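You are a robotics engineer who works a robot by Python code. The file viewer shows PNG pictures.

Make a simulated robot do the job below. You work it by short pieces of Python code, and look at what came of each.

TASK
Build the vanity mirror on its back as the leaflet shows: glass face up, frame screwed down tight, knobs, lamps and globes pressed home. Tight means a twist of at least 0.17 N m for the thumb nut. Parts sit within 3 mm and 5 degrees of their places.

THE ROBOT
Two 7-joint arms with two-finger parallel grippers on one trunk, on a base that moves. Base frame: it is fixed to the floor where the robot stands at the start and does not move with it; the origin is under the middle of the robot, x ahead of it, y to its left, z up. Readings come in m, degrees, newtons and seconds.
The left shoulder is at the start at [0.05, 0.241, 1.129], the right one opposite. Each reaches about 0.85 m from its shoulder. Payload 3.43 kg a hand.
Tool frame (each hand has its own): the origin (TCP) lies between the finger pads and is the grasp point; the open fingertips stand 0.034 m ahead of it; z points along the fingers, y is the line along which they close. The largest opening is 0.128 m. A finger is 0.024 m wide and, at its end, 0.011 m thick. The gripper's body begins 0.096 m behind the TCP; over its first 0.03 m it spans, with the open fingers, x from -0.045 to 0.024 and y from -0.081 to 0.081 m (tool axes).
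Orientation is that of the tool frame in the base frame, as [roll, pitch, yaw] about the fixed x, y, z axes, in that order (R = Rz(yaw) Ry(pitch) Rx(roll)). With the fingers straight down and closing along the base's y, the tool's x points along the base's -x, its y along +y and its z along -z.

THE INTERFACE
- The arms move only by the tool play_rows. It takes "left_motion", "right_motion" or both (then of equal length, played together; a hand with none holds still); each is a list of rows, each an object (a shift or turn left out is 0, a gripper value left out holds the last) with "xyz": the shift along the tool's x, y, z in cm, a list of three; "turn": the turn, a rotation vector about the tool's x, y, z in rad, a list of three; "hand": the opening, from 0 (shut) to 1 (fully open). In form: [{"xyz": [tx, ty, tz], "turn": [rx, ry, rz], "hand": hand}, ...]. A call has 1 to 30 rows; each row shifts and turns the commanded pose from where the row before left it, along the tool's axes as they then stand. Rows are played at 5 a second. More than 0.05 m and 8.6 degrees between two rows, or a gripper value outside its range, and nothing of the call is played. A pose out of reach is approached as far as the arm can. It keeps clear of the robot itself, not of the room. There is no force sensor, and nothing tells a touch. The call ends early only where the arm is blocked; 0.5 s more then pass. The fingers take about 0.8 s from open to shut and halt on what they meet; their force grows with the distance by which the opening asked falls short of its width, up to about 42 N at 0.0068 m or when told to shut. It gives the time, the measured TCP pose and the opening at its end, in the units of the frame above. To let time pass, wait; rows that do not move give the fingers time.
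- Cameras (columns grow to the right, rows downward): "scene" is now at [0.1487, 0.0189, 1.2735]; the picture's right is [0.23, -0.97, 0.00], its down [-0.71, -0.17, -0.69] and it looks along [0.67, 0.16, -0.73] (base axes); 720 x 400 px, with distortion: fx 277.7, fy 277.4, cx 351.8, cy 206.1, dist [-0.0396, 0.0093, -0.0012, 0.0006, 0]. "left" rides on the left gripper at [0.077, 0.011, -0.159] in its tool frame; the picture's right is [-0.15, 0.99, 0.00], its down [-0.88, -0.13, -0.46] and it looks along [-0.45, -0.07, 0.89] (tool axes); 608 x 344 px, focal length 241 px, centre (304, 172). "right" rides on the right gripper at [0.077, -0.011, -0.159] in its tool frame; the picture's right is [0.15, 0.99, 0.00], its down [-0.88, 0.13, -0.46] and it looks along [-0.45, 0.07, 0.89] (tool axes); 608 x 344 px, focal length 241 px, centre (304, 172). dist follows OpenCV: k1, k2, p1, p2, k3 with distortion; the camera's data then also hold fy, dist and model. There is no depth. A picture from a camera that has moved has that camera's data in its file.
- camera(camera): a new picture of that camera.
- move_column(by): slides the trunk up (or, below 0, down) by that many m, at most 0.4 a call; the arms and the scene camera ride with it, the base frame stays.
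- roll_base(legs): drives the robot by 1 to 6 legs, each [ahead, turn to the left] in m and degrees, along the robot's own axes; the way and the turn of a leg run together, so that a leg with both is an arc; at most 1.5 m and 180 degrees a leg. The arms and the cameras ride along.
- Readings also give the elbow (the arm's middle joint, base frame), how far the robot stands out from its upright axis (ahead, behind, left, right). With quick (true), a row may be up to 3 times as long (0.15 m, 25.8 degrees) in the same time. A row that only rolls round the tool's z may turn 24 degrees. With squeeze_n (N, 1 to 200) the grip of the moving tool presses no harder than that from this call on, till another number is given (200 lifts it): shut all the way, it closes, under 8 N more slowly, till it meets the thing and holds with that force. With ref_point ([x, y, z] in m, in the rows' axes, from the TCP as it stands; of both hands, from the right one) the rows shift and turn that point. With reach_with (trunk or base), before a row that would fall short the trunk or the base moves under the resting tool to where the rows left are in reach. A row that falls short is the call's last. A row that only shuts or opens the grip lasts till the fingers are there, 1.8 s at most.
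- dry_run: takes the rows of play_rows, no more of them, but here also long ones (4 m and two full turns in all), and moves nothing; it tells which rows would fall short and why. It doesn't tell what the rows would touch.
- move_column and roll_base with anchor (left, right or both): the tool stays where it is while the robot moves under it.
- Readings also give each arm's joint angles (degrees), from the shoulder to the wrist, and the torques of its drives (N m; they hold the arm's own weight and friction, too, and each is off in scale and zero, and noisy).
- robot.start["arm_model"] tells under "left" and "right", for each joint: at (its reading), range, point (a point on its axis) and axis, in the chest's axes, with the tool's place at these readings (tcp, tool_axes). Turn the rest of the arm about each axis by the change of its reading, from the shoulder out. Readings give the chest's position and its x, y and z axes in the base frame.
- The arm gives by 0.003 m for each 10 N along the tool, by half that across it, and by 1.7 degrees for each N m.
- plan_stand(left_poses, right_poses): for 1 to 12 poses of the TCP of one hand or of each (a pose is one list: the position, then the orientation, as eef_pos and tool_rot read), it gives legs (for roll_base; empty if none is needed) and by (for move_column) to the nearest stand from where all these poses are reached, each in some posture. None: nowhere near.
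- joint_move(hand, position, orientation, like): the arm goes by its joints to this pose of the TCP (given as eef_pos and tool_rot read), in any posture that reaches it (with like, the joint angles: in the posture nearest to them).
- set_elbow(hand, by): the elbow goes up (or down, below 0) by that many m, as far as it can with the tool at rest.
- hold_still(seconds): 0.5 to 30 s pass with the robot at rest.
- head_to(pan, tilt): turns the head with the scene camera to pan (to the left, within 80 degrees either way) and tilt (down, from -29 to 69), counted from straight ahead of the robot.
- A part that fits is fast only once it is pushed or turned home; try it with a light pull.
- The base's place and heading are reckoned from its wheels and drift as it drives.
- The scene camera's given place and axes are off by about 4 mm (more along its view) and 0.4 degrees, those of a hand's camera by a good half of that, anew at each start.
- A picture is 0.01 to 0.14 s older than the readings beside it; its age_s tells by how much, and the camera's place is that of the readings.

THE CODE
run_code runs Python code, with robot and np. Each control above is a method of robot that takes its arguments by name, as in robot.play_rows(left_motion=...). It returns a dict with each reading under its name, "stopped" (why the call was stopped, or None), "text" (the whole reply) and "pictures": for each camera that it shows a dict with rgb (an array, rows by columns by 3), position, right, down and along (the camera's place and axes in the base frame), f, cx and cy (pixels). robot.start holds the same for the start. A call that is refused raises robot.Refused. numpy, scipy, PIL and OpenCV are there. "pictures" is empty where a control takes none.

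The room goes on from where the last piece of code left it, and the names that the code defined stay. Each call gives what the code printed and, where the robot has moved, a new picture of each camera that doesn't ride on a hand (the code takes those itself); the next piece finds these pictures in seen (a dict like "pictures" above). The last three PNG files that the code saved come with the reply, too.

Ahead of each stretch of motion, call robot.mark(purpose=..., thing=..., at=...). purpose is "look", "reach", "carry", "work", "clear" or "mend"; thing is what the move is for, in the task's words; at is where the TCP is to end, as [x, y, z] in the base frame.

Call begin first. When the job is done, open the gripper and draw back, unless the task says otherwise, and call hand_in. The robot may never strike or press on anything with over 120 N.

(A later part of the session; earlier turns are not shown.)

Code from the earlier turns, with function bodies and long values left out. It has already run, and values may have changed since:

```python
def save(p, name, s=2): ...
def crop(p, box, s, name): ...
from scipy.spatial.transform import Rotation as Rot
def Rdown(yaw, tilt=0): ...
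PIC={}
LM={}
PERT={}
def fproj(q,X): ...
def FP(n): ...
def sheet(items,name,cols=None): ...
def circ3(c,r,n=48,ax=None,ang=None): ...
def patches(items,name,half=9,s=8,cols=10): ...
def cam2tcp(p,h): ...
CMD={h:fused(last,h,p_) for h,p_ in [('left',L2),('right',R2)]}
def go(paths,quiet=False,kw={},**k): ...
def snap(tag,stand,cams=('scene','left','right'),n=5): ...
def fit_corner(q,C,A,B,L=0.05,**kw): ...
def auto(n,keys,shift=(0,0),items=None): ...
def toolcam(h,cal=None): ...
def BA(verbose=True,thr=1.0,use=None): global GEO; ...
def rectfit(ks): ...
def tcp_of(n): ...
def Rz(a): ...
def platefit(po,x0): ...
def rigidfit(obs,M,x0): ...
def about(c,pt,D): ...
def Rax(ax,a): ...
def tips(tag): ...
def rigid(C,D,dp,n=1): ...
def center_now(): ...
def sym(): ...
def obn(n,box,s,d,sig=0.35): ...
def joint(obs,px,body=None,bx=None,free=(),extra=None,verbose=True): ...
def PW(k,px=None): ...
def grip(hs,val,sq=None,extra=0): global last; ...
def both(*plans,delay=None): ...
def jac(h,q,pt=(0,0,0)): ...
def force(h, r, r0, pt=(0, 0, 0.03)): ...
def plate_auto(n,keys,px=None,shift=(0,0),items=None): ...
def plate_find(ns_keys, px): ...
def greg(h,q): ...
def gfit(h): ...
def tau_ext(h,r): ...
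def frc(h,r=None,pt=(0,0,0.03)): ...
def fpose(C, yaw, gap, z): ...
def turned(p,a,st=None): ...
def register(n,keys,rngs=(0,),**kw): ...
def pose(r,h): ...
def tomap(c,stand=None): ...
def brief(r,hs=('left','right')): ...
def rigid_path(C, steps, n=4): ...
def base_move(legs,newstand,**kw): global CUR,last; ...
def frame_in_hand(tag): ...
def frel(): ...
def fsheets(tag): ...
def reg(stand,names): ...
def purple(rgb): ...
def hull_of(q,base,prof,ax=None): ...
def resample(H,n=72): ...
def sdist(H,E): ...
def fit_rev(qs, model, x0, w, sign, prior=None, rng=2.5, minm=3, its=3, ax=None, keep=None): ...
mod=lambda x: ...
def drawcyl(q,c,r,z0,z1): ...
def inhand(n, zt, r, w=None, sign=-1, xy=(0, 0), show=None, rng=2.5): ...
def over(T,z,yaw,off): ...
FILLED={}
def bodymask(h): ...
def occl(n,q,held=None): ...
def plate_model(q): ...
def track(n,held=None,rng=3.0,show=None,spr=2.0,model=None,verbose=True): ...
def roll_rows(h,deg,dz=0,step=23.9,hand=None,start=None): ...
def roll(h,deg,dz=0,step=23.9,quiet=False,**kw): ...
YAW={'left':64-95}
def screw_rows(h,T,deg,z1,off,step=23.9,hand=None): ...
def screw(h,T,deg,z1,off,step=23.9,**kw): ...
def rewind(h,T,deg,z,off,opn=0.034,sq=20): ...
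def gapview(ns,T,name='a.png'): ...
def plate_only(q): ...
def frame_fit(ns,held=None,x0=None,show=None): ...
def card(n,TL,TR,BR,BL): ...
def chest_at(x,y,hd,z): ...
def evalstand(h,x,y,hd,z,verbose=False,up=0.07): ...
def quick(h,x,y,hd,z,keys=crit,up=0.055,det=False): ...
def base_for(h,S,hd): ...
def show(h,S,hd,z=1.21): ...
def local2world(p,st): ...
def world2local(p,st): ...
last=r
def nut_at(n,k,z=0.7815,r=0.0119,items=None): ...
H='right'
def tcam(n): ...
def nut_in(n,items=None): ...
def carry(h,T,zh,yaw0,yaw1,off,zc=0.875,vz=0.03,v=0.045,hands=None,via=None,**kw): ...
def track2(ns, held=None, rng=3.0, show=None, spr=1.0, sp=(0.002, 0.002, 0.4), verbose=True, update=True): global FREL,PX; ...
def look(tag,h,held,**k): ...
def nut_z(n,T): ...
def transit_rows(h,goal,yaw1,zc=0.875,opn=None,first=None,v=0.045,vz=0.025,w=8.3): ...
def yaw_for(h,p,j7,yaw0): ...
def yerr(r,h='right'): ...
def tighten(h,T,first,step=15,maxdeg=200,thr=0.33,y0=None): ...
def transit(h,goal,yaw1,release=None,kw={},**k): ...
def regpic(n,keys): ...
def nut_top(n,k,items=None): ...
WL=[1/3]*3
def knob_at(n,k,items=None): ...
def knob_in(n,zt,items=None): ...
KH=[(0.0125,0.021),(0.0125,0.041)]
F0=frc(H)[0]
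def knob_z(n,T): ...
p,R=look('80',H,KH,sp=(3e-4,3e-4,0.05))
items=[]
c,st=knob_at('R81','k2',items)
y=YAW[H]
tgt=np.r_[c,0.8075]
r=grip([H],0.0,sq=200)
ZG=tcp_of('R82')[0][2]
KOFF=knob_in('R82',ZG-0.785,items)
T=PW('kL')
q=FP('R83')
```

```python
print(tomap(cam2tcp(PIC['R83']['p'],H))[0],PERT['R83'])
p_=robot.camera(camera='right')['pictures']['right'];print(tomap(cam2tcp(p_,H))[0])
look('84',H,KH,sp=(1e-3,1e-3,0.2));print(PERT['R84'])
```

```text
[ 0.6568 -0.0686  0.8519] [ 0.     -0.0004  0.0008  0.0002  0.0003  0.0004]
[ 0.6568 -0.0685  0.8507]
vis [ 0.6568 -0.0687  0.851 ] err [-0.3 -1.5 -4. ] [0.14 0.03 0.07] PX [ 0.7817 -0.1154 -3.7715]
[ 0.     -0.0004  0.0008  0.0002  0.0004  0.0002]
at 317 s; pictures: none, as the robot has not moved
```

```python
T=PW('kL');KOFF=np.array([-0.0003,-0.0001,0]);CMD[H]=tcp_of('R84');y=YAW[H];F0=frc(H)[0]
robot.mark(purpose='work',thing='knob',at=[float(T[0]),float(T[1]),0.8215])
go({H:[over(T,0.837,y,KOFF),over(T,0.826,y,KOFF)]},v=[0.012,0.005],blend=0.004)
p,R=look('85',H,KH,sp=(3e-4,3e-4,0.05));dF=frc(H)[0]-F0;print('dF',dF,knob_z('R85',T))
assert dF[2]>-7
CMD[H]=(CMD[H][0]+[0,0,p[2]-CMD[H][0][2]+dF[2]/3300],CMD[H][1]);zs=ZG-0.7678+0.7817
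go({H:[over(T,zs-0.0055,y,KOFF)]},v=0.004)
p,R=look('86',H,KH,sp=(3e-4,3e-4,0.05));dF=frc(H)[0]-F0;print('dF',dF,knob_z('R86',T))
go({H:[over(T,CMD[H][0][2]+(-dF[2]+5)/3100,y,KOFF)]},v=0.004)
p,R=look('87',H,KH,sp=(3e-4,3e-4,0.05));dF=frc(H)[0]-F0;print('dF',dF,knob_z('R87',T))
```

```text
t 318.2 stopped None chest z 1.1983
right [ 0.6578 -0.0664  0.8274] err [0.6 0.8 1.4] [-0.   0.2  0. ] open 0.0207 F [ 1.6   1.41 -1.83  0.05] q [30, 112, -78, 126, -101, 43, 63]
vis [ 0.6573 -0.0667  0.8267] err [0.1 0.5 0.7] [-0.09  0.19  0.09] PX [ 0.7817 -0.1153 -3.7817]
dF [ 1.61  1.56 -1.58  0.03] (np.float64(0.8041), (45, 0.326861200745085))
t 319.2 stopped None chest z 1.1994
right [ 0.6566 -0.0668  0.8205] err [-0.6  0.4  4.4] [-0.1  0.1  0. ] open 0.0207 F [  3.11   3.73 -12.57  -0.03] q [30, 111, -78, 126, -102, 42, 64]
vis [ 0.657  -0.0669  0.8208] err [-0.2  0.3  4.8] [-0.14  0.09  0.1 ] PX [ 0.7817 -0.1153 -3.7951]
dF [  3.12   3.88 -12.32  -0.05] (np.float64(0.799), (47, 0.33121642587230415))
t 319.9 stopped None chest z 1.1967
right [ 0.6567 -0.0669  0.8205] err [-0.5  0.3 -1.1] [-0.   0.2  0. ] open 0.0207 F [1.38 2.88 5.68 0.04] q [30, 112, -78, 126, -102, 42, 64]
vis [ 0.657  -0.0669  0.8209] err [-0.2  0.3 -0.8] [-0.06  0.19  0.08] PX [ 0.7816 -0.1153 -3.8045]
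dF [1.39 3.03 5.93 0.02] (np.float64(0.7992), (47, 0.33156612599861135))
at 320 s; pictures: scene
```

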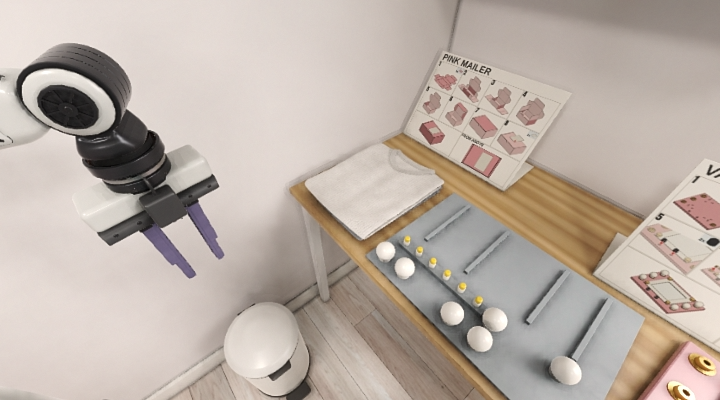

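```python
FILLED['kL']=FILLED['kR']
for n,ks in [('R67',['b5']),('L32',['b1','b2'])]: regpic(n,ks)
items=[]
for n,k in [('L31','l6'),('L31','l4'),('L32','l4'),('L32','l1'),('R60','l4'),('R60','l2'),('R67','l5'),('R67','l3')]:
    q=FP(n);c=LM[k];items.append((q,n+k,fproj(q,np.r_[c[:2],0.792])[0],[(fproj(q,circ3(np.r_[c[:2],z],r)),col) for r,z,col in ((0.0075,0.7814,'cyan'),(0.0075,0.795,'red'),(0.0065,0.803,'lime'))]))
patches(items,'a.png',half=32,s=5,cols=4)
items=[]
for n,k in [('R83','b1'),('R74','b3'),('R67','b5'),('R31','b1'),('L32','b1'),('R31','b3')]:
    q=FP(n);c=LM[k];items.append((q,n+k,fproj(q,np.r_[c[:2],0.782])[0],[(fproj(q,circ3(np.r_[c[:2],z],r)),col) for r,z,col in ((0.0145,0.7678,'cyan'),(0.0145,0.7775,'red'))]))
patches(items,'b.png',half=44,s=5,cols=3)
crop(PIC['S31']['p'],(345,130,450,180),12,'c.png')
```

```text
R67 pert [0.1 0.4 0.1] [-0.05  0.03 -0.05] cost 0.2
L32 pert [-0.3 -0.2  0.4] [ 0.02  0.05 -0.05] cost 0.4
at 320 s; pictures: a.png, b.png, c.png
```

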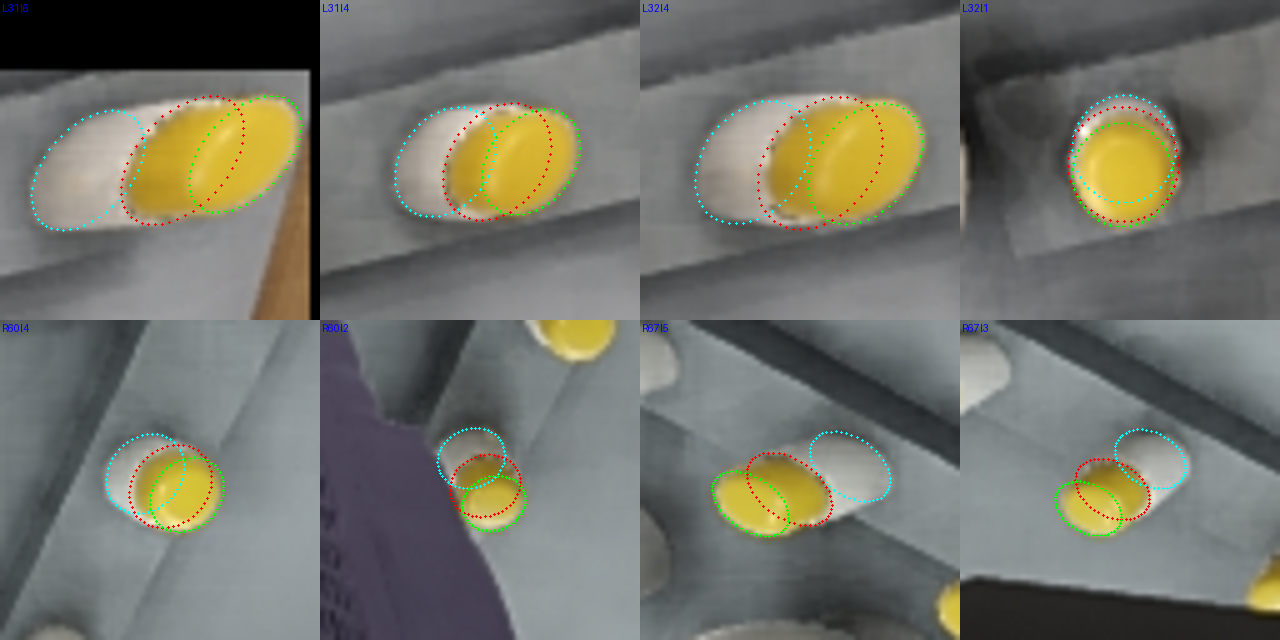

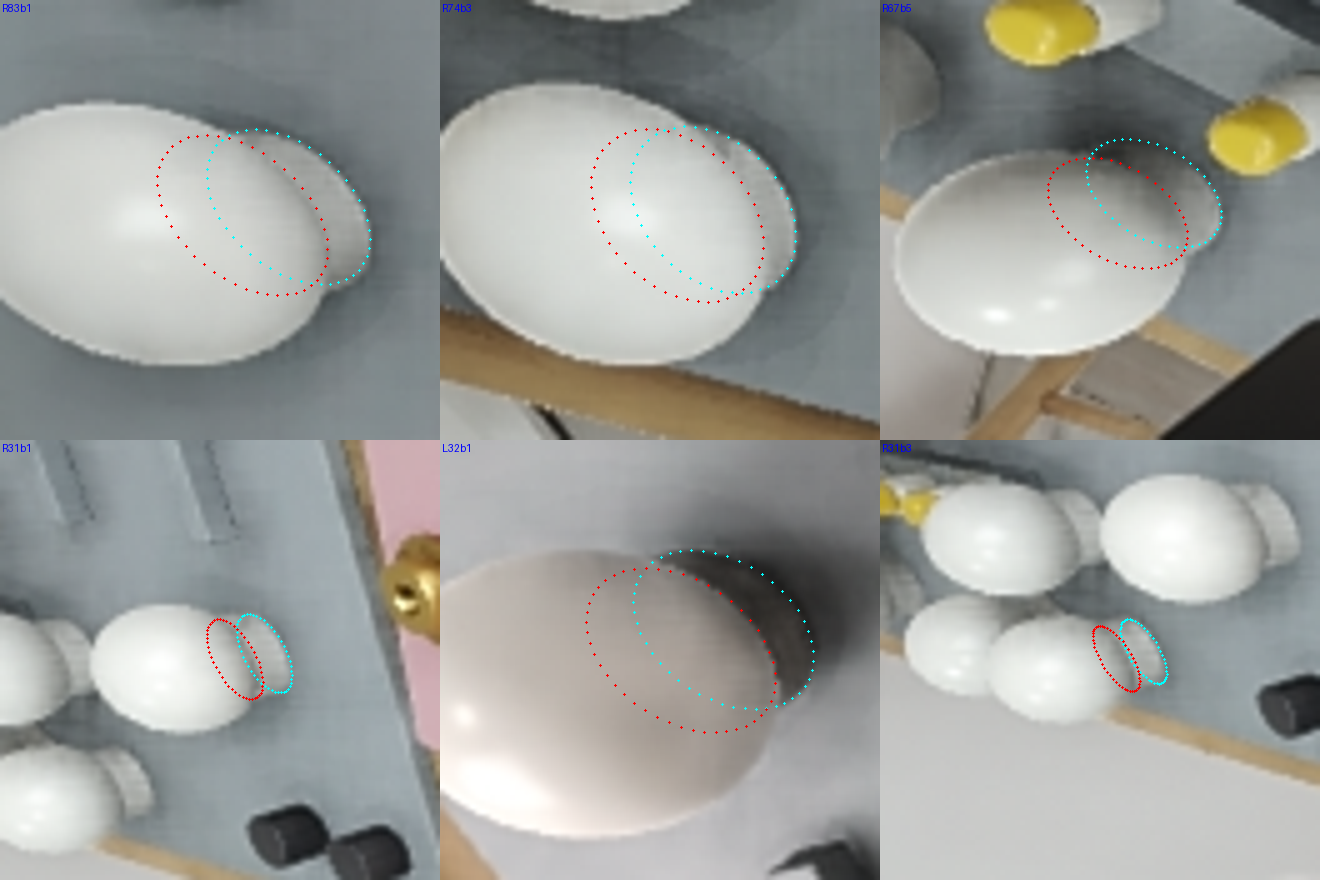

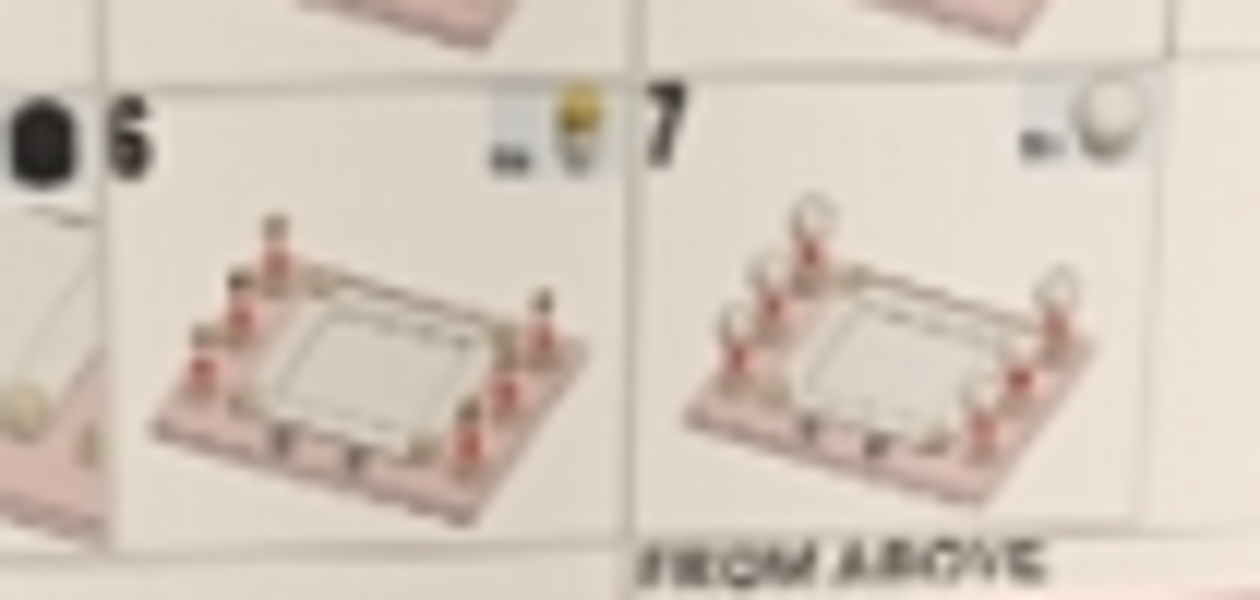

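```python
WY=[0.5,0.5,-1];CAP=[(0.0056,0),(0.0065,-0.001),(0.0065,-0.0085)]
def lamp_at(n,k,items=None):
    x,it,st=fit_rev([FP(n)],lambda x:(np.r_[x[:2],0.803],CAP),LM[k][:2],WY,-1)
    if items is not None: items+=it
    return x,st
def lamp_in(n,zt,items=None):
    x,it,st=fit_rev([tcam(n)],lambda x:(np.r_[x[:2],zt],[(r,-z) for r,z in CAP]),[0,0],WY,-1)
    if items is not None: items+=it
    print(n,'lamp in hand',(x*1e3).round(2),st);return np.r_[x,0]
for k in ['l1','l2','l3','l4','l5','l6']:
    qs=[FP(n) for n in ['L31','L32','R60','R67'] if 5<fproj(FP(n),LM[k])[0][0]<600 and 8<fproj(FP(n),LM[k])[0][1]<205]
    x,it,st=fit_rev(qs,lambda x:(x,CAP),np.r_[LM[k][:2],0.803],WY,-1);print(k,len(qs),x.round(4),st)
robot.mark(purpose='reach',thing='lamp',at=[*map(float,LM['l1'][:2]),0.8185])
transit(H,np.r_[LM['l1'][:2],0.858],274,release=0.034,zc=0.868,opn=0.030)
snap('88',6,cams=('right','scene'));save(PIC['R88']['p'],'c.png',2)
regpic('R88',['b2','b3','b4']);items=[];print(lamp_at('R88','l1',items),lamp_at('R88','l2',items),tcp_of('R88')[0]);patches(items,'a.png',half=16,s=10)
```

```text
l1 2 [0.638  0.3376 0.7955] (144, 0.15045670023655522)
l2 3 [0.6337 0.3779 0.8031] (195, 0.32189502237484857)
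l3 4 [0.6306 0.4176 0.8035] (288, 0.27835701956922)
l4 4 [0.6277 0.4574 0.8036] (288, 0.33550162900382263)
l5 4 [0.6247 0.4972 0.8037] (288, 0.3191124629512661)
l6 1 [0.6223 0.5407 0.7999] (70, 0.11995244951487596)
t 323.8 stopped None chest z 1.203
right [0.6359 0.34   0.8614] err [-0.7  2.3  3.4] [ 0.2 -0.2  0. ] open 0.0306 F [ 0.35  0.22 -0.78 -0.02] q [57, 35, -65, 100, -116, 98, 5]
R88 pert [0.  0.5 0.1] [-0.06  0.01  0.01] cost 0.4
(array([0.6369, 0.3376]), (72, 0.09739347323868949)) (array([0.6338, 0.3779]), (72, 0.31406761503839903)) [0.6363 0.3391 0.8612]
at 324 s; pictures: scene, c.png, a.png
```

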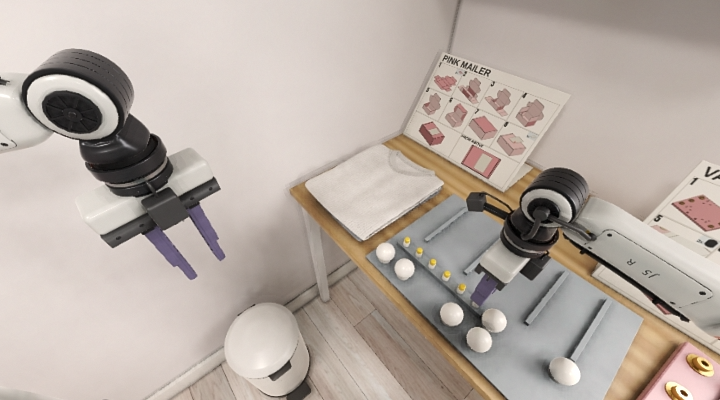

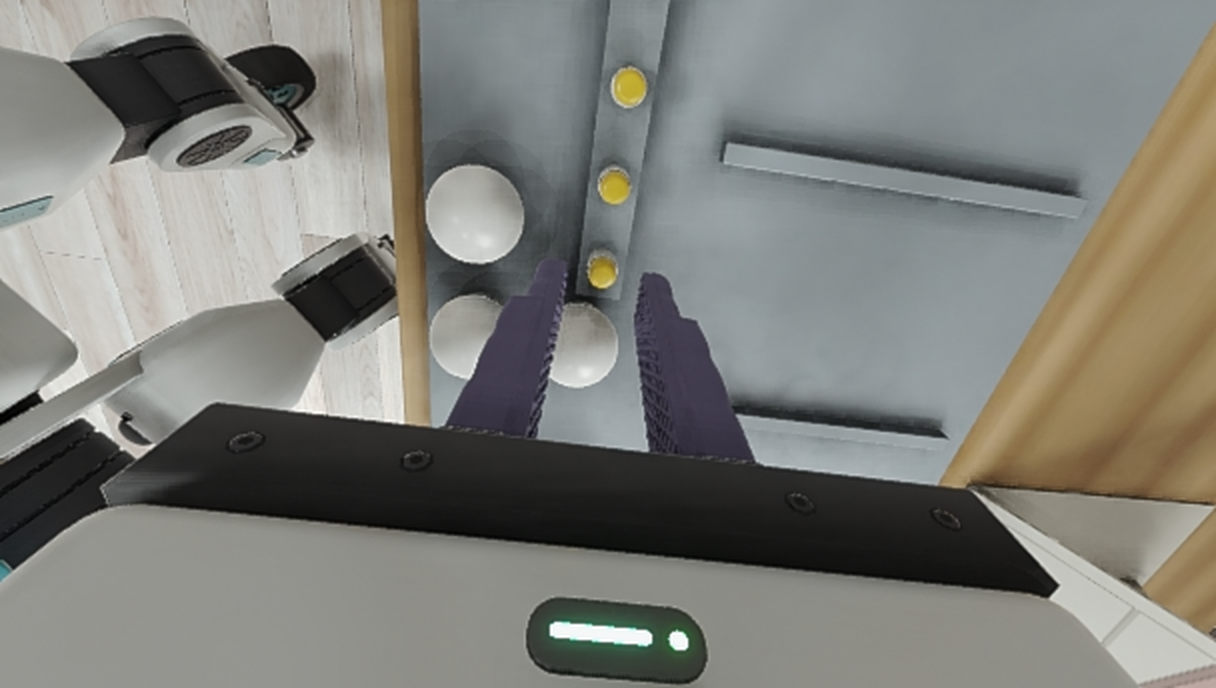

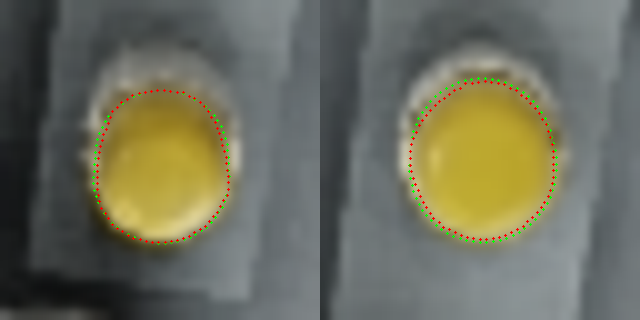

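```python
LH=[(0.009,0.014),(0.009,0.038),(0.006,0.05)]
def pick_lamp(tag,k,c,keys):
    global ZG
    y=YAW[H];tgt=np.r_[c,0.8185]
    go({H:[(tgt+[0,0,0.025],Rdown(y)),(tgt,Rdown(y))]},v=[0.02,0.014],blend=0.01)
    r=grip([H],0.0,sq=200);brief(r,(H,));assert 0.011<r['right_opening']<0.018
    n='R'+tag;snap(tag,6,cams=('right',))
    if keys: regpic(n,keys)
    ZG=tcp_of(n)[0][2];print(tcp_of(n)[0]);return lamp_in(n,ZG-0.803,items)
def hover_socket(tag,k,off,yaw,via=None,zh=0.866):
    T=PW(k);robot.mark(purpose='carry',thing='lamp',at=[float(T[0]),float(T[1]),0.83])
    carry(H,T,zh,YAW[H],yaw,off,zc=0.882,vz=0.025,via=via)
    look(tag,H,LH,sp=(1e-3,1e-3,0.2),show='c.png');T=PW(k);x=lamp_in('R'+tag,ZG-0.803,items)
    q=FP('R'+tag);t=tcam('R'+tag)
    items.append((q,k,fproj(q,T)[0],[(fproj(q,circ3(T,0.00475)),'lime'),(fproj(q,circ3(T,0.011)),'lime'),(fproj(t,circ3(x+[0,0,ZG-0.7814],0.0075)),'cyan'),(fproj(t,circ3(x+[0,0,ZG-0.7714],0.0045)),'red')]))
    patches(items,'a.png',half=20,s=10);return T,x
c,_=lamp_at('R88','l1');CMD[H]=tcp_of('R88');items=[]
off=pick_lamp('89','l1',c,['b4'])
T,x=hover_socket('90','sRf',off,274)
```

```text
t 325.0 stopped None chest z 1.203
right [0.6372 0.3372 0.818 ] err [ 0.3 -0.5 -0.5] [ 0.2  0.5 -0.1] open 0.0306 F [ 0.36  0.2  -0.96 -0.03] q [53, 35, -68, 97, -119, 93, 3]
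t 326.0 stopped None chest z 1.203
right [0.6372 0.3371 0.8179] err [ 0.3 -0.6 -0.6] [ 0.2  0.5 -0.1] open 0.0136 F [ 0.08 -0.02 -0.08  0.02] q [53, 35, -68, 97, -119, 93, 3]
R89 pert [ 0.1 -0.1 -0. ] [0.01 0.01 0.01] cost 0.0
[0.6371 0.3372 0.8178]
R89 lamp in hand [ 0.64 -0.23] (51, 0.2383250461064419)
t 330.3 stopped None chest z 1.2031
right [ 0.8585 -0.2674  0.8629] err [-0.4 -0.2 -3.1] [0.2 0.1 0. ] open 0.0136 F [-0.17  0.16 -0.97  0.03] q [40, 97, -77, 56, -62, 64, -100]
vis [ 0.8586 -0.2673  0.8626] err [-0.3 -0.1 -3.4] [0.19 0.12 0.04] PX [ 0.7819 -0.1162 -3.7435]
R90 lamp in hand [ 0.78 -0.21] (49, 0.12562795807876903)
at 330 s; pictures: scene, c.png, a.png
```

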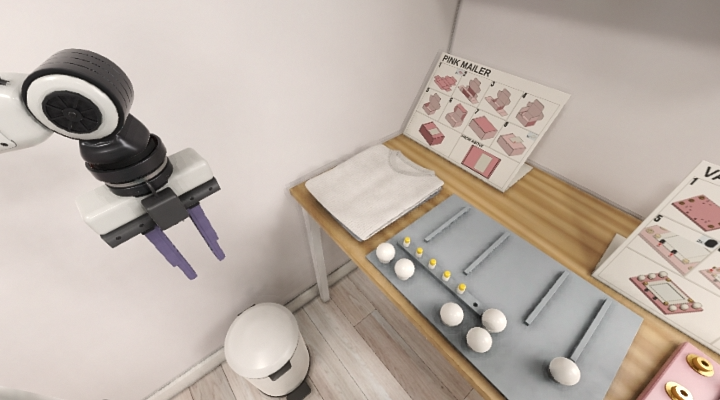

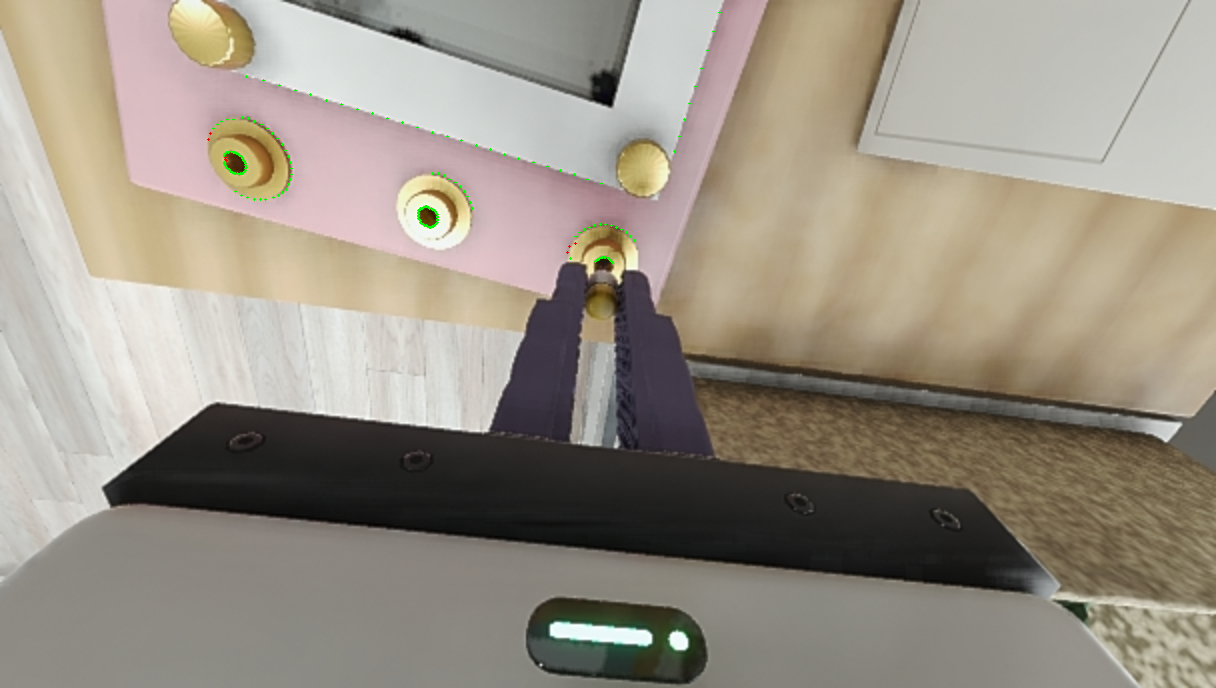

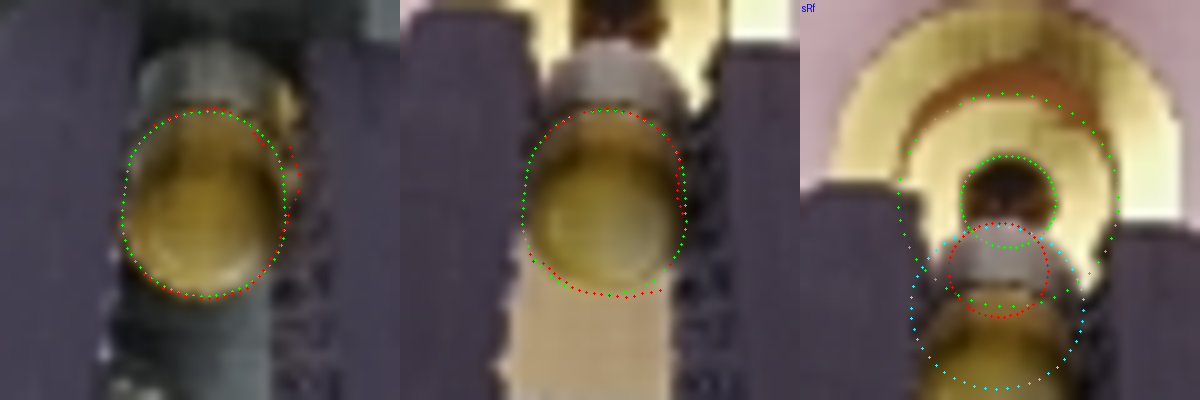

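```python
def part_z(n,T,prof,z0,w,sg):
    x,it,st=fit_rev([FP(n)],lambda x:(np.r_[T[:2],x[0]],prof),[z0],w,sg);return round(float(x[0]),4),st[0],round(st[1],2)
def seat(tag,T,off,zs,held,zfun,zfree,zin,over_=0.0055,pull=4.5,thing='lamp',flim=7):
    # zs: TCP height when home; zfree: last free height; zin: height at which entry is checked
    y=YAW[H];F0=frc(H)[0];robot.mark(purpose='work',thing=thing,at=[float(T[0]),float(T[1]),float(zs)])
    go({H:[over(T,zfree,y,off),over(T,zin,y,off)]},v=[0.012,0.005],blend=0.004,quiet=True)
    p,R=look(tag+'a',H,held,sp=(3e-4,3e-4,0.05));dF=frc(H)[0]-F0;print(' entry dF',dF,'above home mm',round((p[2]-zs)*1e3,1),zfun('R'+tag+'a',T))
    if dF[2]<-flim: print('NOT ENTERED');return False
    CMD[H]=(CMD[H][0]+[0,0,0.7*(p[2]-CMD[H][0][2]+dF[2]/3300)],CMD[H][1])
    go({H:[over(T,zs-over_,y,off)]},v=0.004,quiet=True)
    p,R=look(tag+'b',H,held,sp=(3e-4,3e-4,0.05));dF=frc(H)[0]-F0;print(' press dF',dF,'above home mm',round((p[2]-zs)*1e3,1),zfun('R'+tag+'b',T));z1=p[2]
    if p[2]-zs>0.0012 or dF[2]>-6: print('CHECK DEPTH');return False
    go({H:[over(T,CMD[H][0][2]+(-dF[2]+pull)/3200,y,off)]},v=0.004,quiet=True)
    p,R=look(tag+'c',H,held,sp=(3e-4,3e-4,0.05));dF=frc(H)[0]-F0;print(' pull dF',dF,'rose mm',round((p[2]-z1)*1e3,1),zfun('R'+tag+'c',T),'open',last['right_opening'])
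    return dF[2]>2 and p[2]-z1<0.001
lamp_z=lambda n,T:part_z(n,T,CAP,tcp_of(n)[0][2]-(ZG-0.803),WY,-1)
CMD[H]=tcp_of('R90');off=np.array([0.0008,-0.0002,0]);zs=ZG+0.7926-0.7814
ok=seat('91',T,off,zs,LH,lamp_z,zs+0.015,zs+0.005);print(ok)
sheet([(PIC[n]['p'],(275,115,325,175),8) for n in ('R91a','R91b','R91c') if n in PIC],'a.png')
```

```text
vis [ 0.8594 -0.2683  0.8343] err [-0.  -0.2  0.3] [-0.11 -0.18  0.05] PX [ 0.7819 -0.1162 -3.7658]
 entry dF [ 0.81  0.53 -0.64  0.03] above home mm 5.3 (0.8196, 52, 0.25)
vis [ 0.8591 -0.2684  0.8298] err [-0.3 -0.3  6.3] [-0.03 -0.13 -0.13] PX [ 0.7819 -0.1162 -3.7841]
 press dF [  2.26   0.05 -11.24   0.03] above home mm 0.8 (0.8151, 55, 0.25)
vis [ 0.8591 -0.2683  0.8298] err [-0.3 -0.2  1.4] [-0.09 -0.02 -0.06] PX [ 0.7819 -0.1162 -3.7996]
 pull dF [ 1.34  0.69 -1.26 -0.02] rose mm 0.0 (0.815, 51, 0.23) open 0.0136
False
at 333 s; pictures: scene, a.png
```

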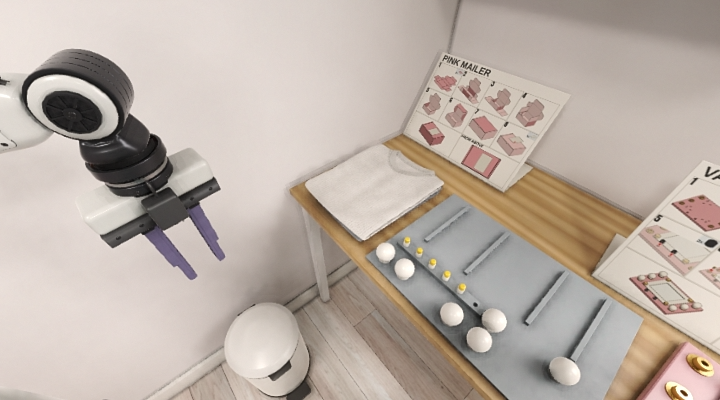

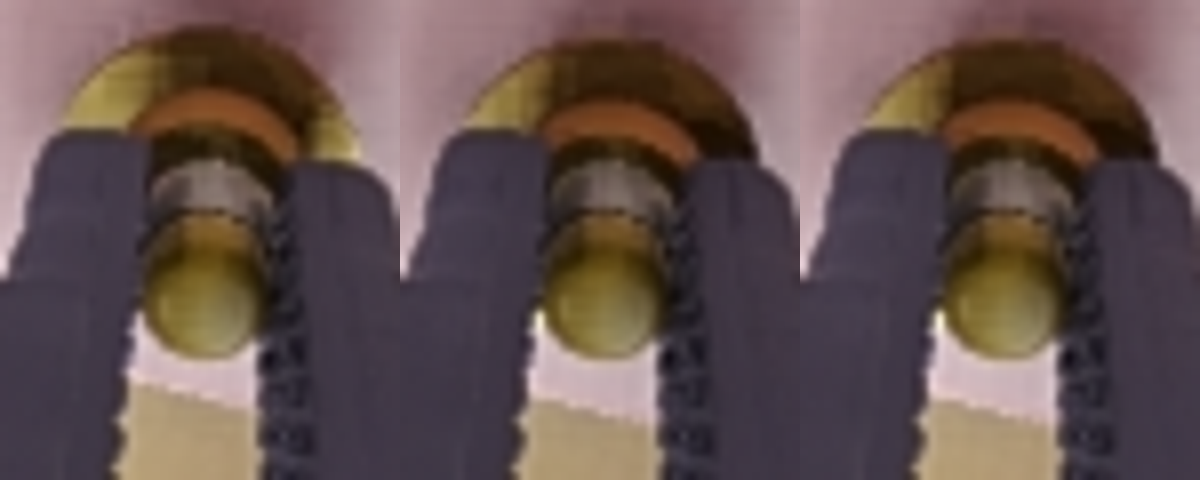

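```python
y=YAW[H];F0=np.array([-0.17,0.16,-0.97,0.03])
go({H:[over(T,0.8192,y,off)]},v=0.004,quiet=True)
p,R=look('91d',H,LH,sp=(3e-4,3e-4,0.05));print(frc(H)[0]-F0,(p[2]-zs)*1e3,lamp_z('R91d',T))
go({H:[over(T,p[2]+0.0016,y,off)]},v=0.004,quiet=True)
p,R=look('91e',H,LH,sp=(3e-4,3e-4,0.05));print(frc(H)[0]-F0,(p[2]-zs)*1e3,lamp_z('R91e',T))
sheet([(PIC[n]['p'],(275,115,325,175),8) for n in ('R91b','R91d','R91e') if n in PIC],'a.png')
```

```text
vis [ 0.8591 -0.2685  0.8296] err [-0.3 -0.4 10.4] [ 0.03 -0.26 -0.23] PX [ 0.782  -0.1163 -3.8068]
[  3.03  -0.54 -18.25  -0.05] 0.5982763862560914 (0.8154, 53, 0.26)
vis [ 0.8592 -0.2684  0.8298] err [-0.2 -0.3 -1.4] [-0.12 -0.04 -0.01] PX [ 0.782  -0.1162 -3.8201]
[0.44 2.38 4.42 0.  ] 0.8181612860541643 (0.8152, 51, 0.25)
at 335 s; pictures: scene, a.png
```

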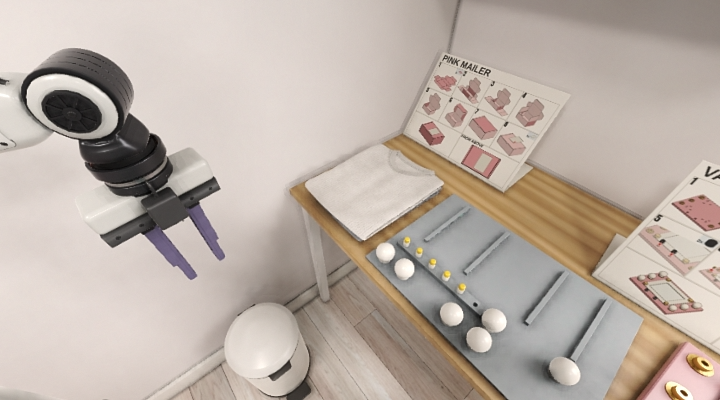

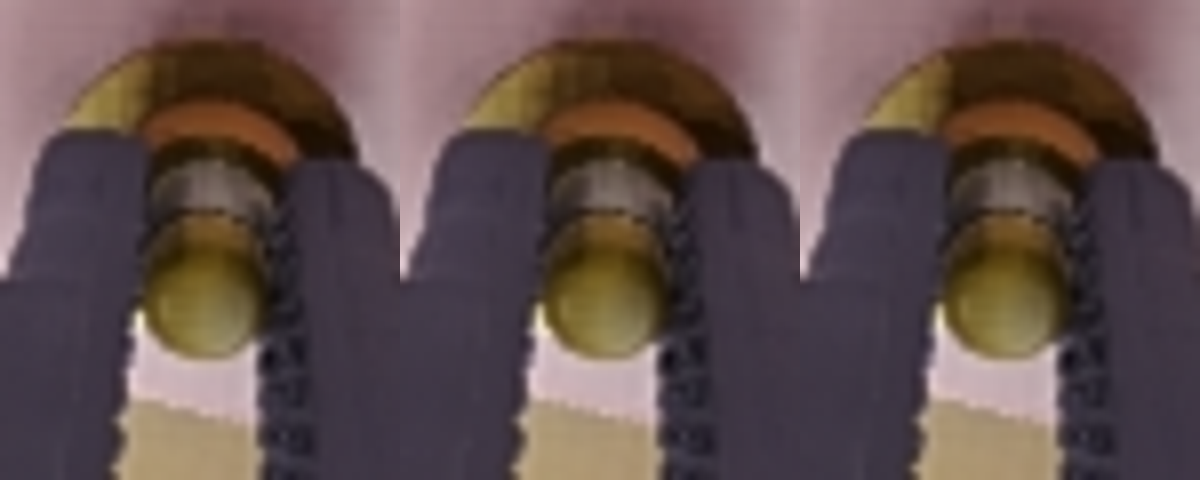

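```python
LAMP=[(0.008,0.7926),(0.008,0.8155)];FILLED['sRf']=LAMP
def rebase(n):
    p,R=tcp_of(n);e=(R*CMD[H][1].inv()).as_rotvec();CMD[H]=(p,Rot.from_rotvec(e*0.3)*CMD[H][1])
def seat(tag,T,off,zs,held,zfun,zfree,zin,over_=0.007,pull=4.5,thing='lamp',flim=7,tol=0.0008):
    y=YAW[H];F0=frc(H)[0];robot.mark(purpose='work',thing=thing,at=[float(T[0]),float(T[1]),float(zs)])
    go({H:[over(T,zfree,y,off),over(T,zin,y,off)]},v=[0.012,0.005],blend=0.004,quiet=True)
    p,R=look(tag+'a',H,held,sp=(3e-4,3e-4,0.05));dF=frc(H)[0]-F0;print(' entry dF',dF,'above home mm',round((p[2]-zs)*1e3,1),zfun('R'+tag+'a',T))
    if dF[2]<-flim or p[2]-zin>0.003: print('NOT ENTERED');return False
    CMD[H]=(CMD[H][0]+[0,0,0.7*(p[2]-CMD[H][0][2]+dF[2]/2600)],CMD[H][1])
    go({H:[over(T,zs-over_,y,off)]},v=0.0045,quiet=True)
    p,R=look(tag+'b',H,held,sp=(3e-4,3e-4,0.05));dF=frc(H)[0]-F0;print(' press dF',dF,'above home mm',round((p[2]-zs)*1e3,1),zfun('R'+tag+'b',T));z1=p[2]
    if p[2]-zs>tol or dF[2]>-8: print('CHECK DEPTH');return False
    k=np.clip(-dF[2]/(p[2]-CMD[H][0][2]),1800,3400)
    go({H:[over(T,p[2]+pull/k*0.85,y,off)]},v=0.0045,quiet=True)
    p,R=look(tag+'c',H,held,sp=(3e-4,3e-4,0.05));dF=frc(H)[0]-F0;print(' pull dF',dF,'rose mm',round((p[2]-z1)*1e3,1),zfun('R'+tag+'c',T),'open',last['right_opening'],'k',round(k))
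    return dF[2]>2 and p[2]-z1<0.001
def fetch_lamp(t0,k,sk,keys,keys2,via=None):
    global items,T,off
    robot.mark(purpose='reach',thing='lamp',at=[*map(float,LM[k][:2]),0.8185])
    transit(H,np.r_[LM[k][:2],0.856],274,release=0.030,zc=0.872)
    n='R'+str(t0);snap(str(t0),6,cams=('right',));regpic(n,keys);items=[];c,st=lamp_at(n,k,items);print(k,c,st,tcp_of(n)[0])
    assert np.linalg.norm(c-LM[k][:2])<0.002 and st[0]>50
    rebase(n);o=pick_lamp(str(t0+1),k,c,keys2)
    T,x=hover_socket(str(t0+2),sk,o,274,via=via);off=np.array([(o[0]+2*x[0])/3,-0.0002,0])
    assert abs(x[0]-o[0])<0.0006
fetch_lamp(92,'l2','sRm',['b4','b5'],['b4'])
print(part_z('R94',PW('sRf'),CAP,0.815,WY,-1))
q=FP('R94');W=PW('sRf');patches([(q,'sRf',fproj(q,W+[0,0,0.005])[0],[(fproj(q,circ3(W,0.0075)),'cyan')])],'b.png',half=26,s=12)
```

```text
t 340.3 stopped None chest z 1.2009
right [0.6335 0.3778 0.8577] err [-0.4  0.   1.7] [-0.1 -0.  -0.1] open 0.0304 F [ 0.39  0.36 -1.36  0.05] q [59, 28, -67, 92, -117, 98, 4]
R92 pert [-0.2  0.4  0.3] [-0.05 -0.01 -0.02] cost 0.3
l2 [0.6336 0.3777] (72, 0.30311717012219935) [0.6338 0.3772 0.8568]
t 341.5 stopped None chest z 1.2009
right [0.6353 0.3797 0.8195] err [1.6 2.  1. ] [-0.  -0.  -0.1] open 0.0304 F [ 0.18  0.28 -0.91  0.05] q [56, 28, -69, 89, -119, 93, 3]
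t 342.2 stopped None chest z 1.2009
right [0.6353 0.3797 0.8194] err [1.6 2.  0.9] [-0.   0.1 -0.1] open 0.0132 F [ 0.08 -0.11 -0.09  0.  ] q [56, 28, -69, 89, -119, 93, 3]
R93 pert [-0.1 -0.  -0. ] [ 0.   -0.01  0.  ] cost 0.0
[0.6344 0.379  0.819 ]
R93 lamp in hand [-1.22 -0.35] (48, 0.20808483087109858)
t 346.4 stopped None chest z 1.1999
right [ 0.7723 -0.2608  0.8655] err [-0.2 -0.4 -0.5] [-0.  -0.  -0.1] open 0.0132 F [ 0.25  0.15 -1.71  0.02] q [46, 114, -90, 84, -64, 53, -91]
vis [ 0.7722 -0.2608  0.8655] err [-0.3 -0.4 -0.5] [-0.12 -0.01 -0.06] PX [ 0.7817 -0.1164 -3.878 ]
R94 lamp in hand [-1.14 -0.07] (47, 0.13601577434989737)
(0.8163, 72, 0.21)
at 346 s; pictures: scene, c.png, a.png, b.png
```

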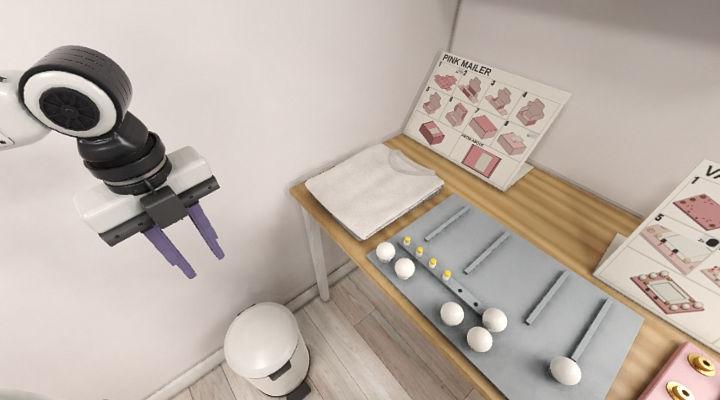

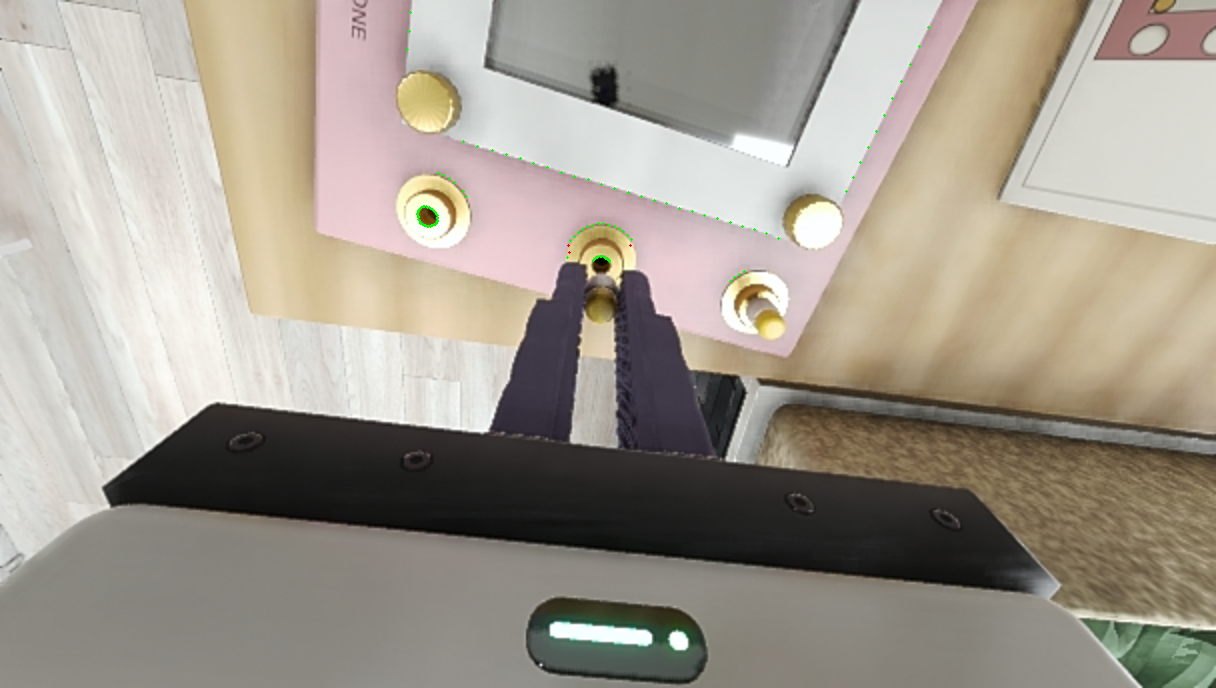

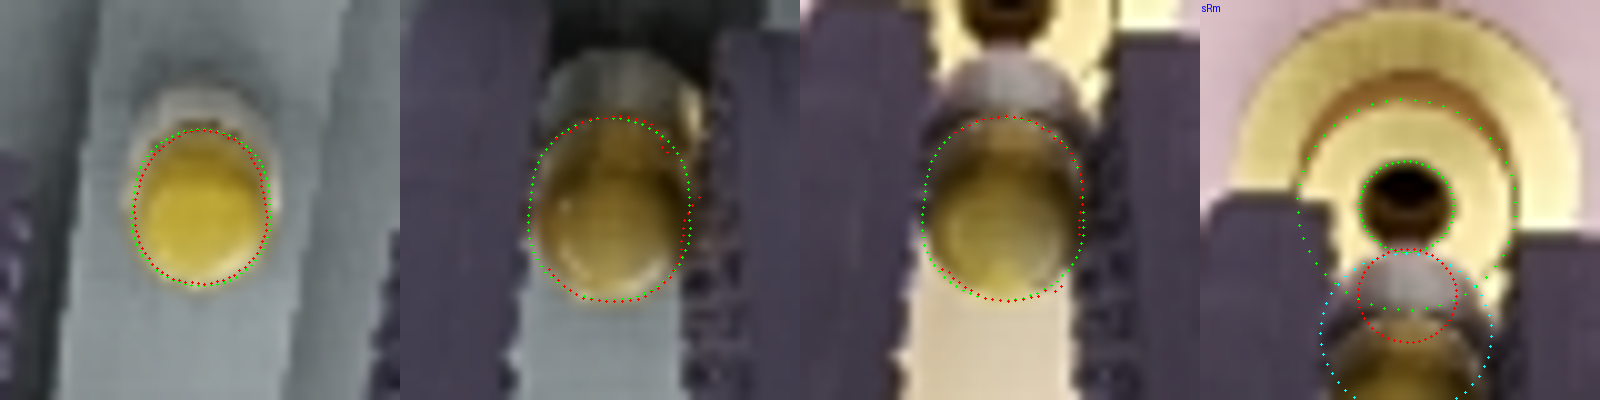

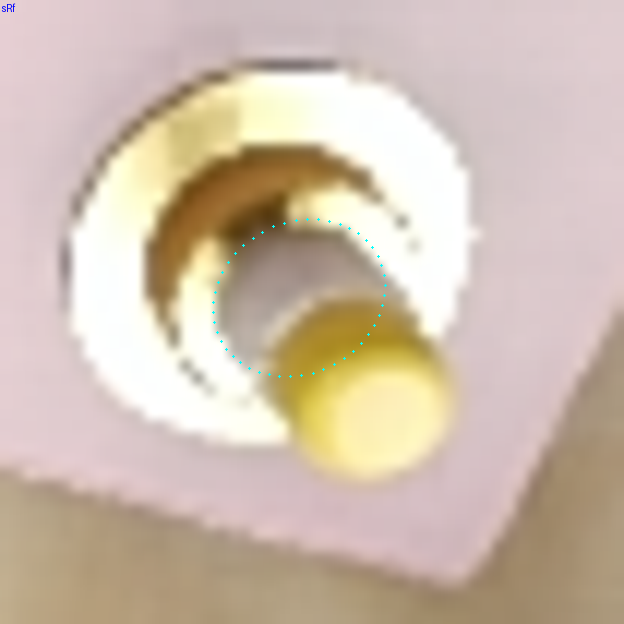

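```python
def seat_lamp(tag,n,sk):
    rebase(n);zs=ZG+0.0119
    ok=seat(tag,PW(sk),off,zs,LH,lamp_z,zs+0.015,zs+0.005);print('seated',ok)
    if ok: FILLED[sk]=LAMP
    return ok
if seat_lamp('95','R94','sRm'):
    fetch_lamp(96,'l3','sRn',['b4','b5'],['b5'],via=(0.675,0.09))
```

```text
vis [ 0.7722 -0.2601  0.8359] err [0.3 0.6 0. ] [-0.3   0.12 -0.06] PX [ 0.7817 -0.1162 -3.881 ]
 entry dF [-0.03  1.63  0.59 -0.01] above home mm 5.0 (0.8185, 46, 0.25)
vis [ 0.7722 -0.2606  0.8307] err [0.3 0.  6.8] [-0.24  0.03 -0.14] PX [ 0.7818 -0.1162 -3.8821]
 press dF [  2.95   1.17 -14.76   0.02] above home mm -0.2 (0.8145, 40, 0.19)
vis [ 0.7723 -0.2606  0.8306] err [ 0.4  0.1 -1.9] [-0.24  0.12 -0.05] PX [ 0.7819 -0.1162 -3.8828]
 pull dF [0.16 2.59 3.87 0.06] rose mm -0.1 (0.8144, 40, 0.25) open 0.0132 k 2166
seated True
t 354.3 stopped None chest z 1.1991
right [0.6311 0.4184 0.8558] err [ 0.9  0.2 -0.2] [ 0.1  0.  -0.1] open 0.0304 F [ 0.35  0.28 -0.74 -0.02] q [61, 21, -67, 83, -118, 97, 2]
R96 pert [-0.4 -0.1  0.1] [ 0.03 -0.02 -0.04] cost 0.2
l3 [0.6307 0.4174] (72, 0.24306374762989089) [0.6305 0.4187 0.8555]
t 355.5 stopped None chest z 1.1991
right [0.6313 0.4169 0.8189] err [ 0.6 -0.5  0.4] [ 0.1  0.  -0.1] open 0.0304 F [ 0.25  0.31 -0.98  0.03] q [59, 21, -69, 80, -120, 92, 1]
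t 356.2 stopped None chest z 1.1991
right [0.6322 0.4179 0.8188] err [1.5 0.5 0.3] [ 0.1  0.  -0.1] open 0.0136 F [ 0.07 -0.15  0.4   0.02] q [59, 21, -69, 80, -120, 92, 1]
R97 pert [-0.3  0.  -0.1] [-0.   -0.02 -0.01] cost 0.1
[0.6312 0.418  0.8187]
R97 lamp in hand [-0.46 -0.29] (45, 0.12812570332749312)
t 360.5 stopped None chest z 1.2005
right [ 0.6839 -0.2555  0.865 ] err [-1.7 -0.2 -1. ] [-0.2  0.1 -0.2] open 0.0135 F [ 0.23  0.15 -1.23  0.02] q [47, 126, -98, 103, -69, 44, -86]
vis [ 0.6844 -0.2549  0.8652] err [-1.2  0.3 -0.8] [-0.24 -0.01 -0.19] PX [ 0.7821 -0.1158 -3.8808]
R98 lamp in hand [-0.25  0.06] (36, 0.16564725016183227)
at 360 s; pictures: scene, c.png, a.png
```

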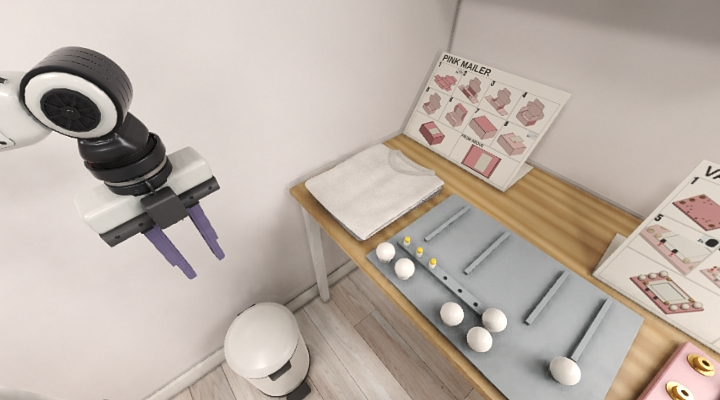

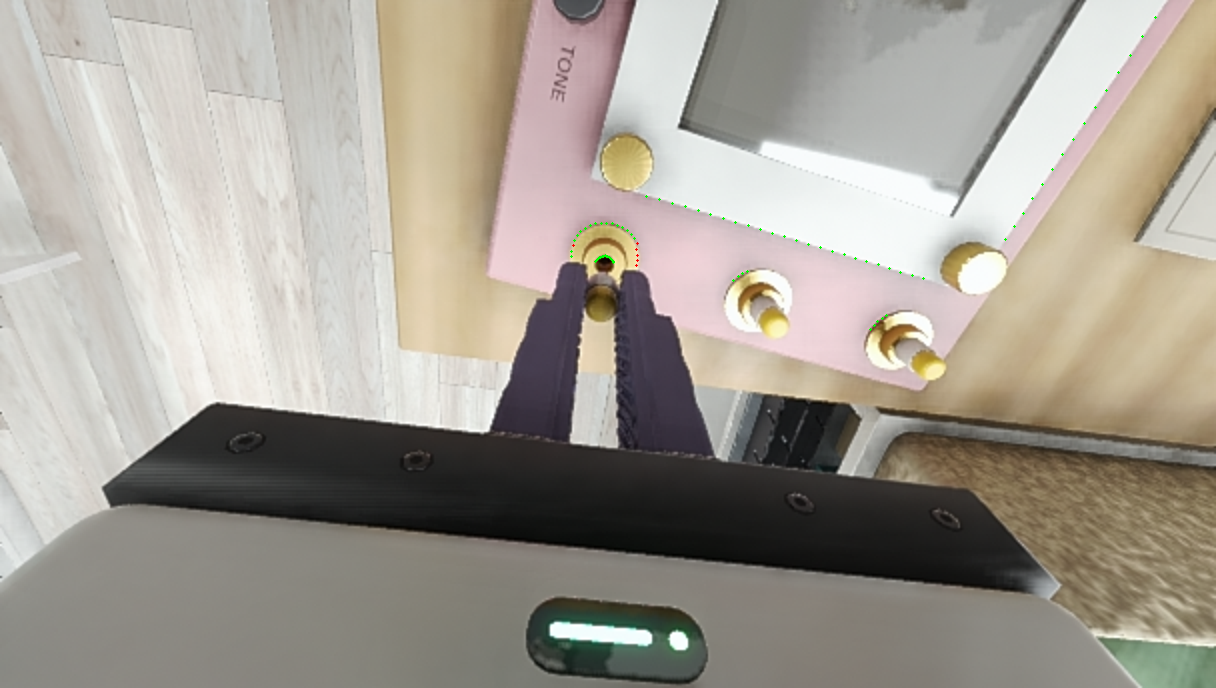

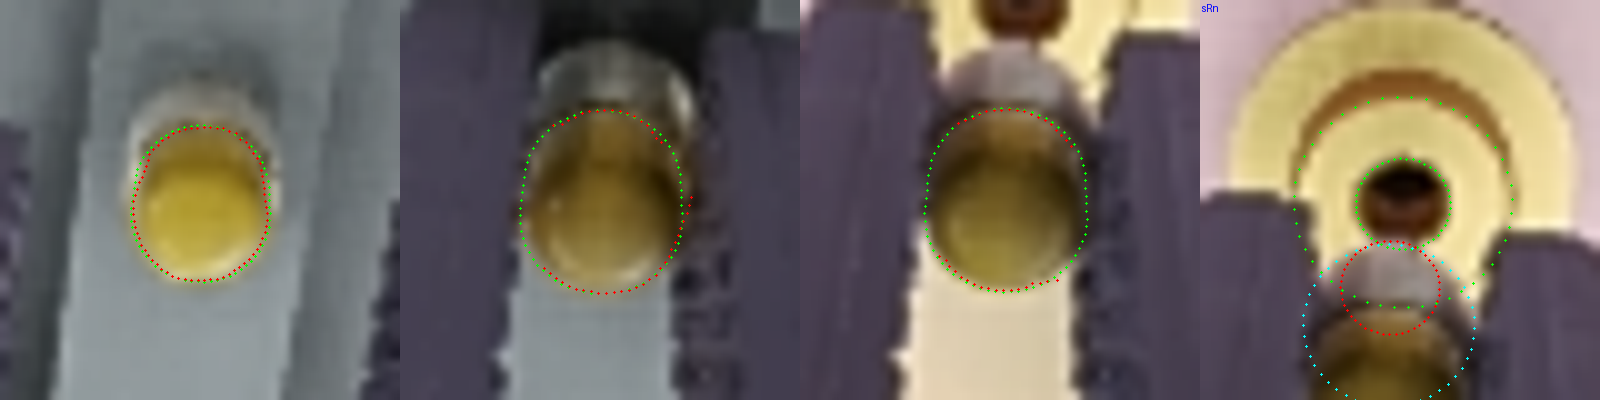

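```python
if seat_lamp('99','R98','sRn'):
    fetch_lamp(100,'l4','sLf',['b5','b6'],['b5'])
```

```text
vis [ 0.6864 -0.2552  0.8354] err [ 0.7 -0.1 -0.2] [ 0.03  0.2  -0.13] PX [ 0.7822 -0.1159 -3.8739]
 entry dF [ 2.27  1.3  -0.54  0.02] above home mm 4.8 (0.8196, 38, 0.25)
vis [ 0.6855 -0.2552  0.8302] err [-0.2 -0.1  6.6] [-0.04  0.05 -0.28] PX [ 0.7821 -0.1159 -3.8761]
 press dF [  4.8    0.31 -13.53   0.02] above home mm -0.4 (0.814, 38, 0.25)
vis [ 0.6862 -0.2548  0.8328] err [0.5 0.3 0.7] [-0.01  0.19 -0.11] PX [ 0.782  -0.1159 -3.8762]
 pull dF [ 1.79  1.03  2.64 -0.01] rose mm 2.6 (0.816, 37, 0.21) open 0.0135 k 2060
seated False
at 364 s; pictures: scene
```

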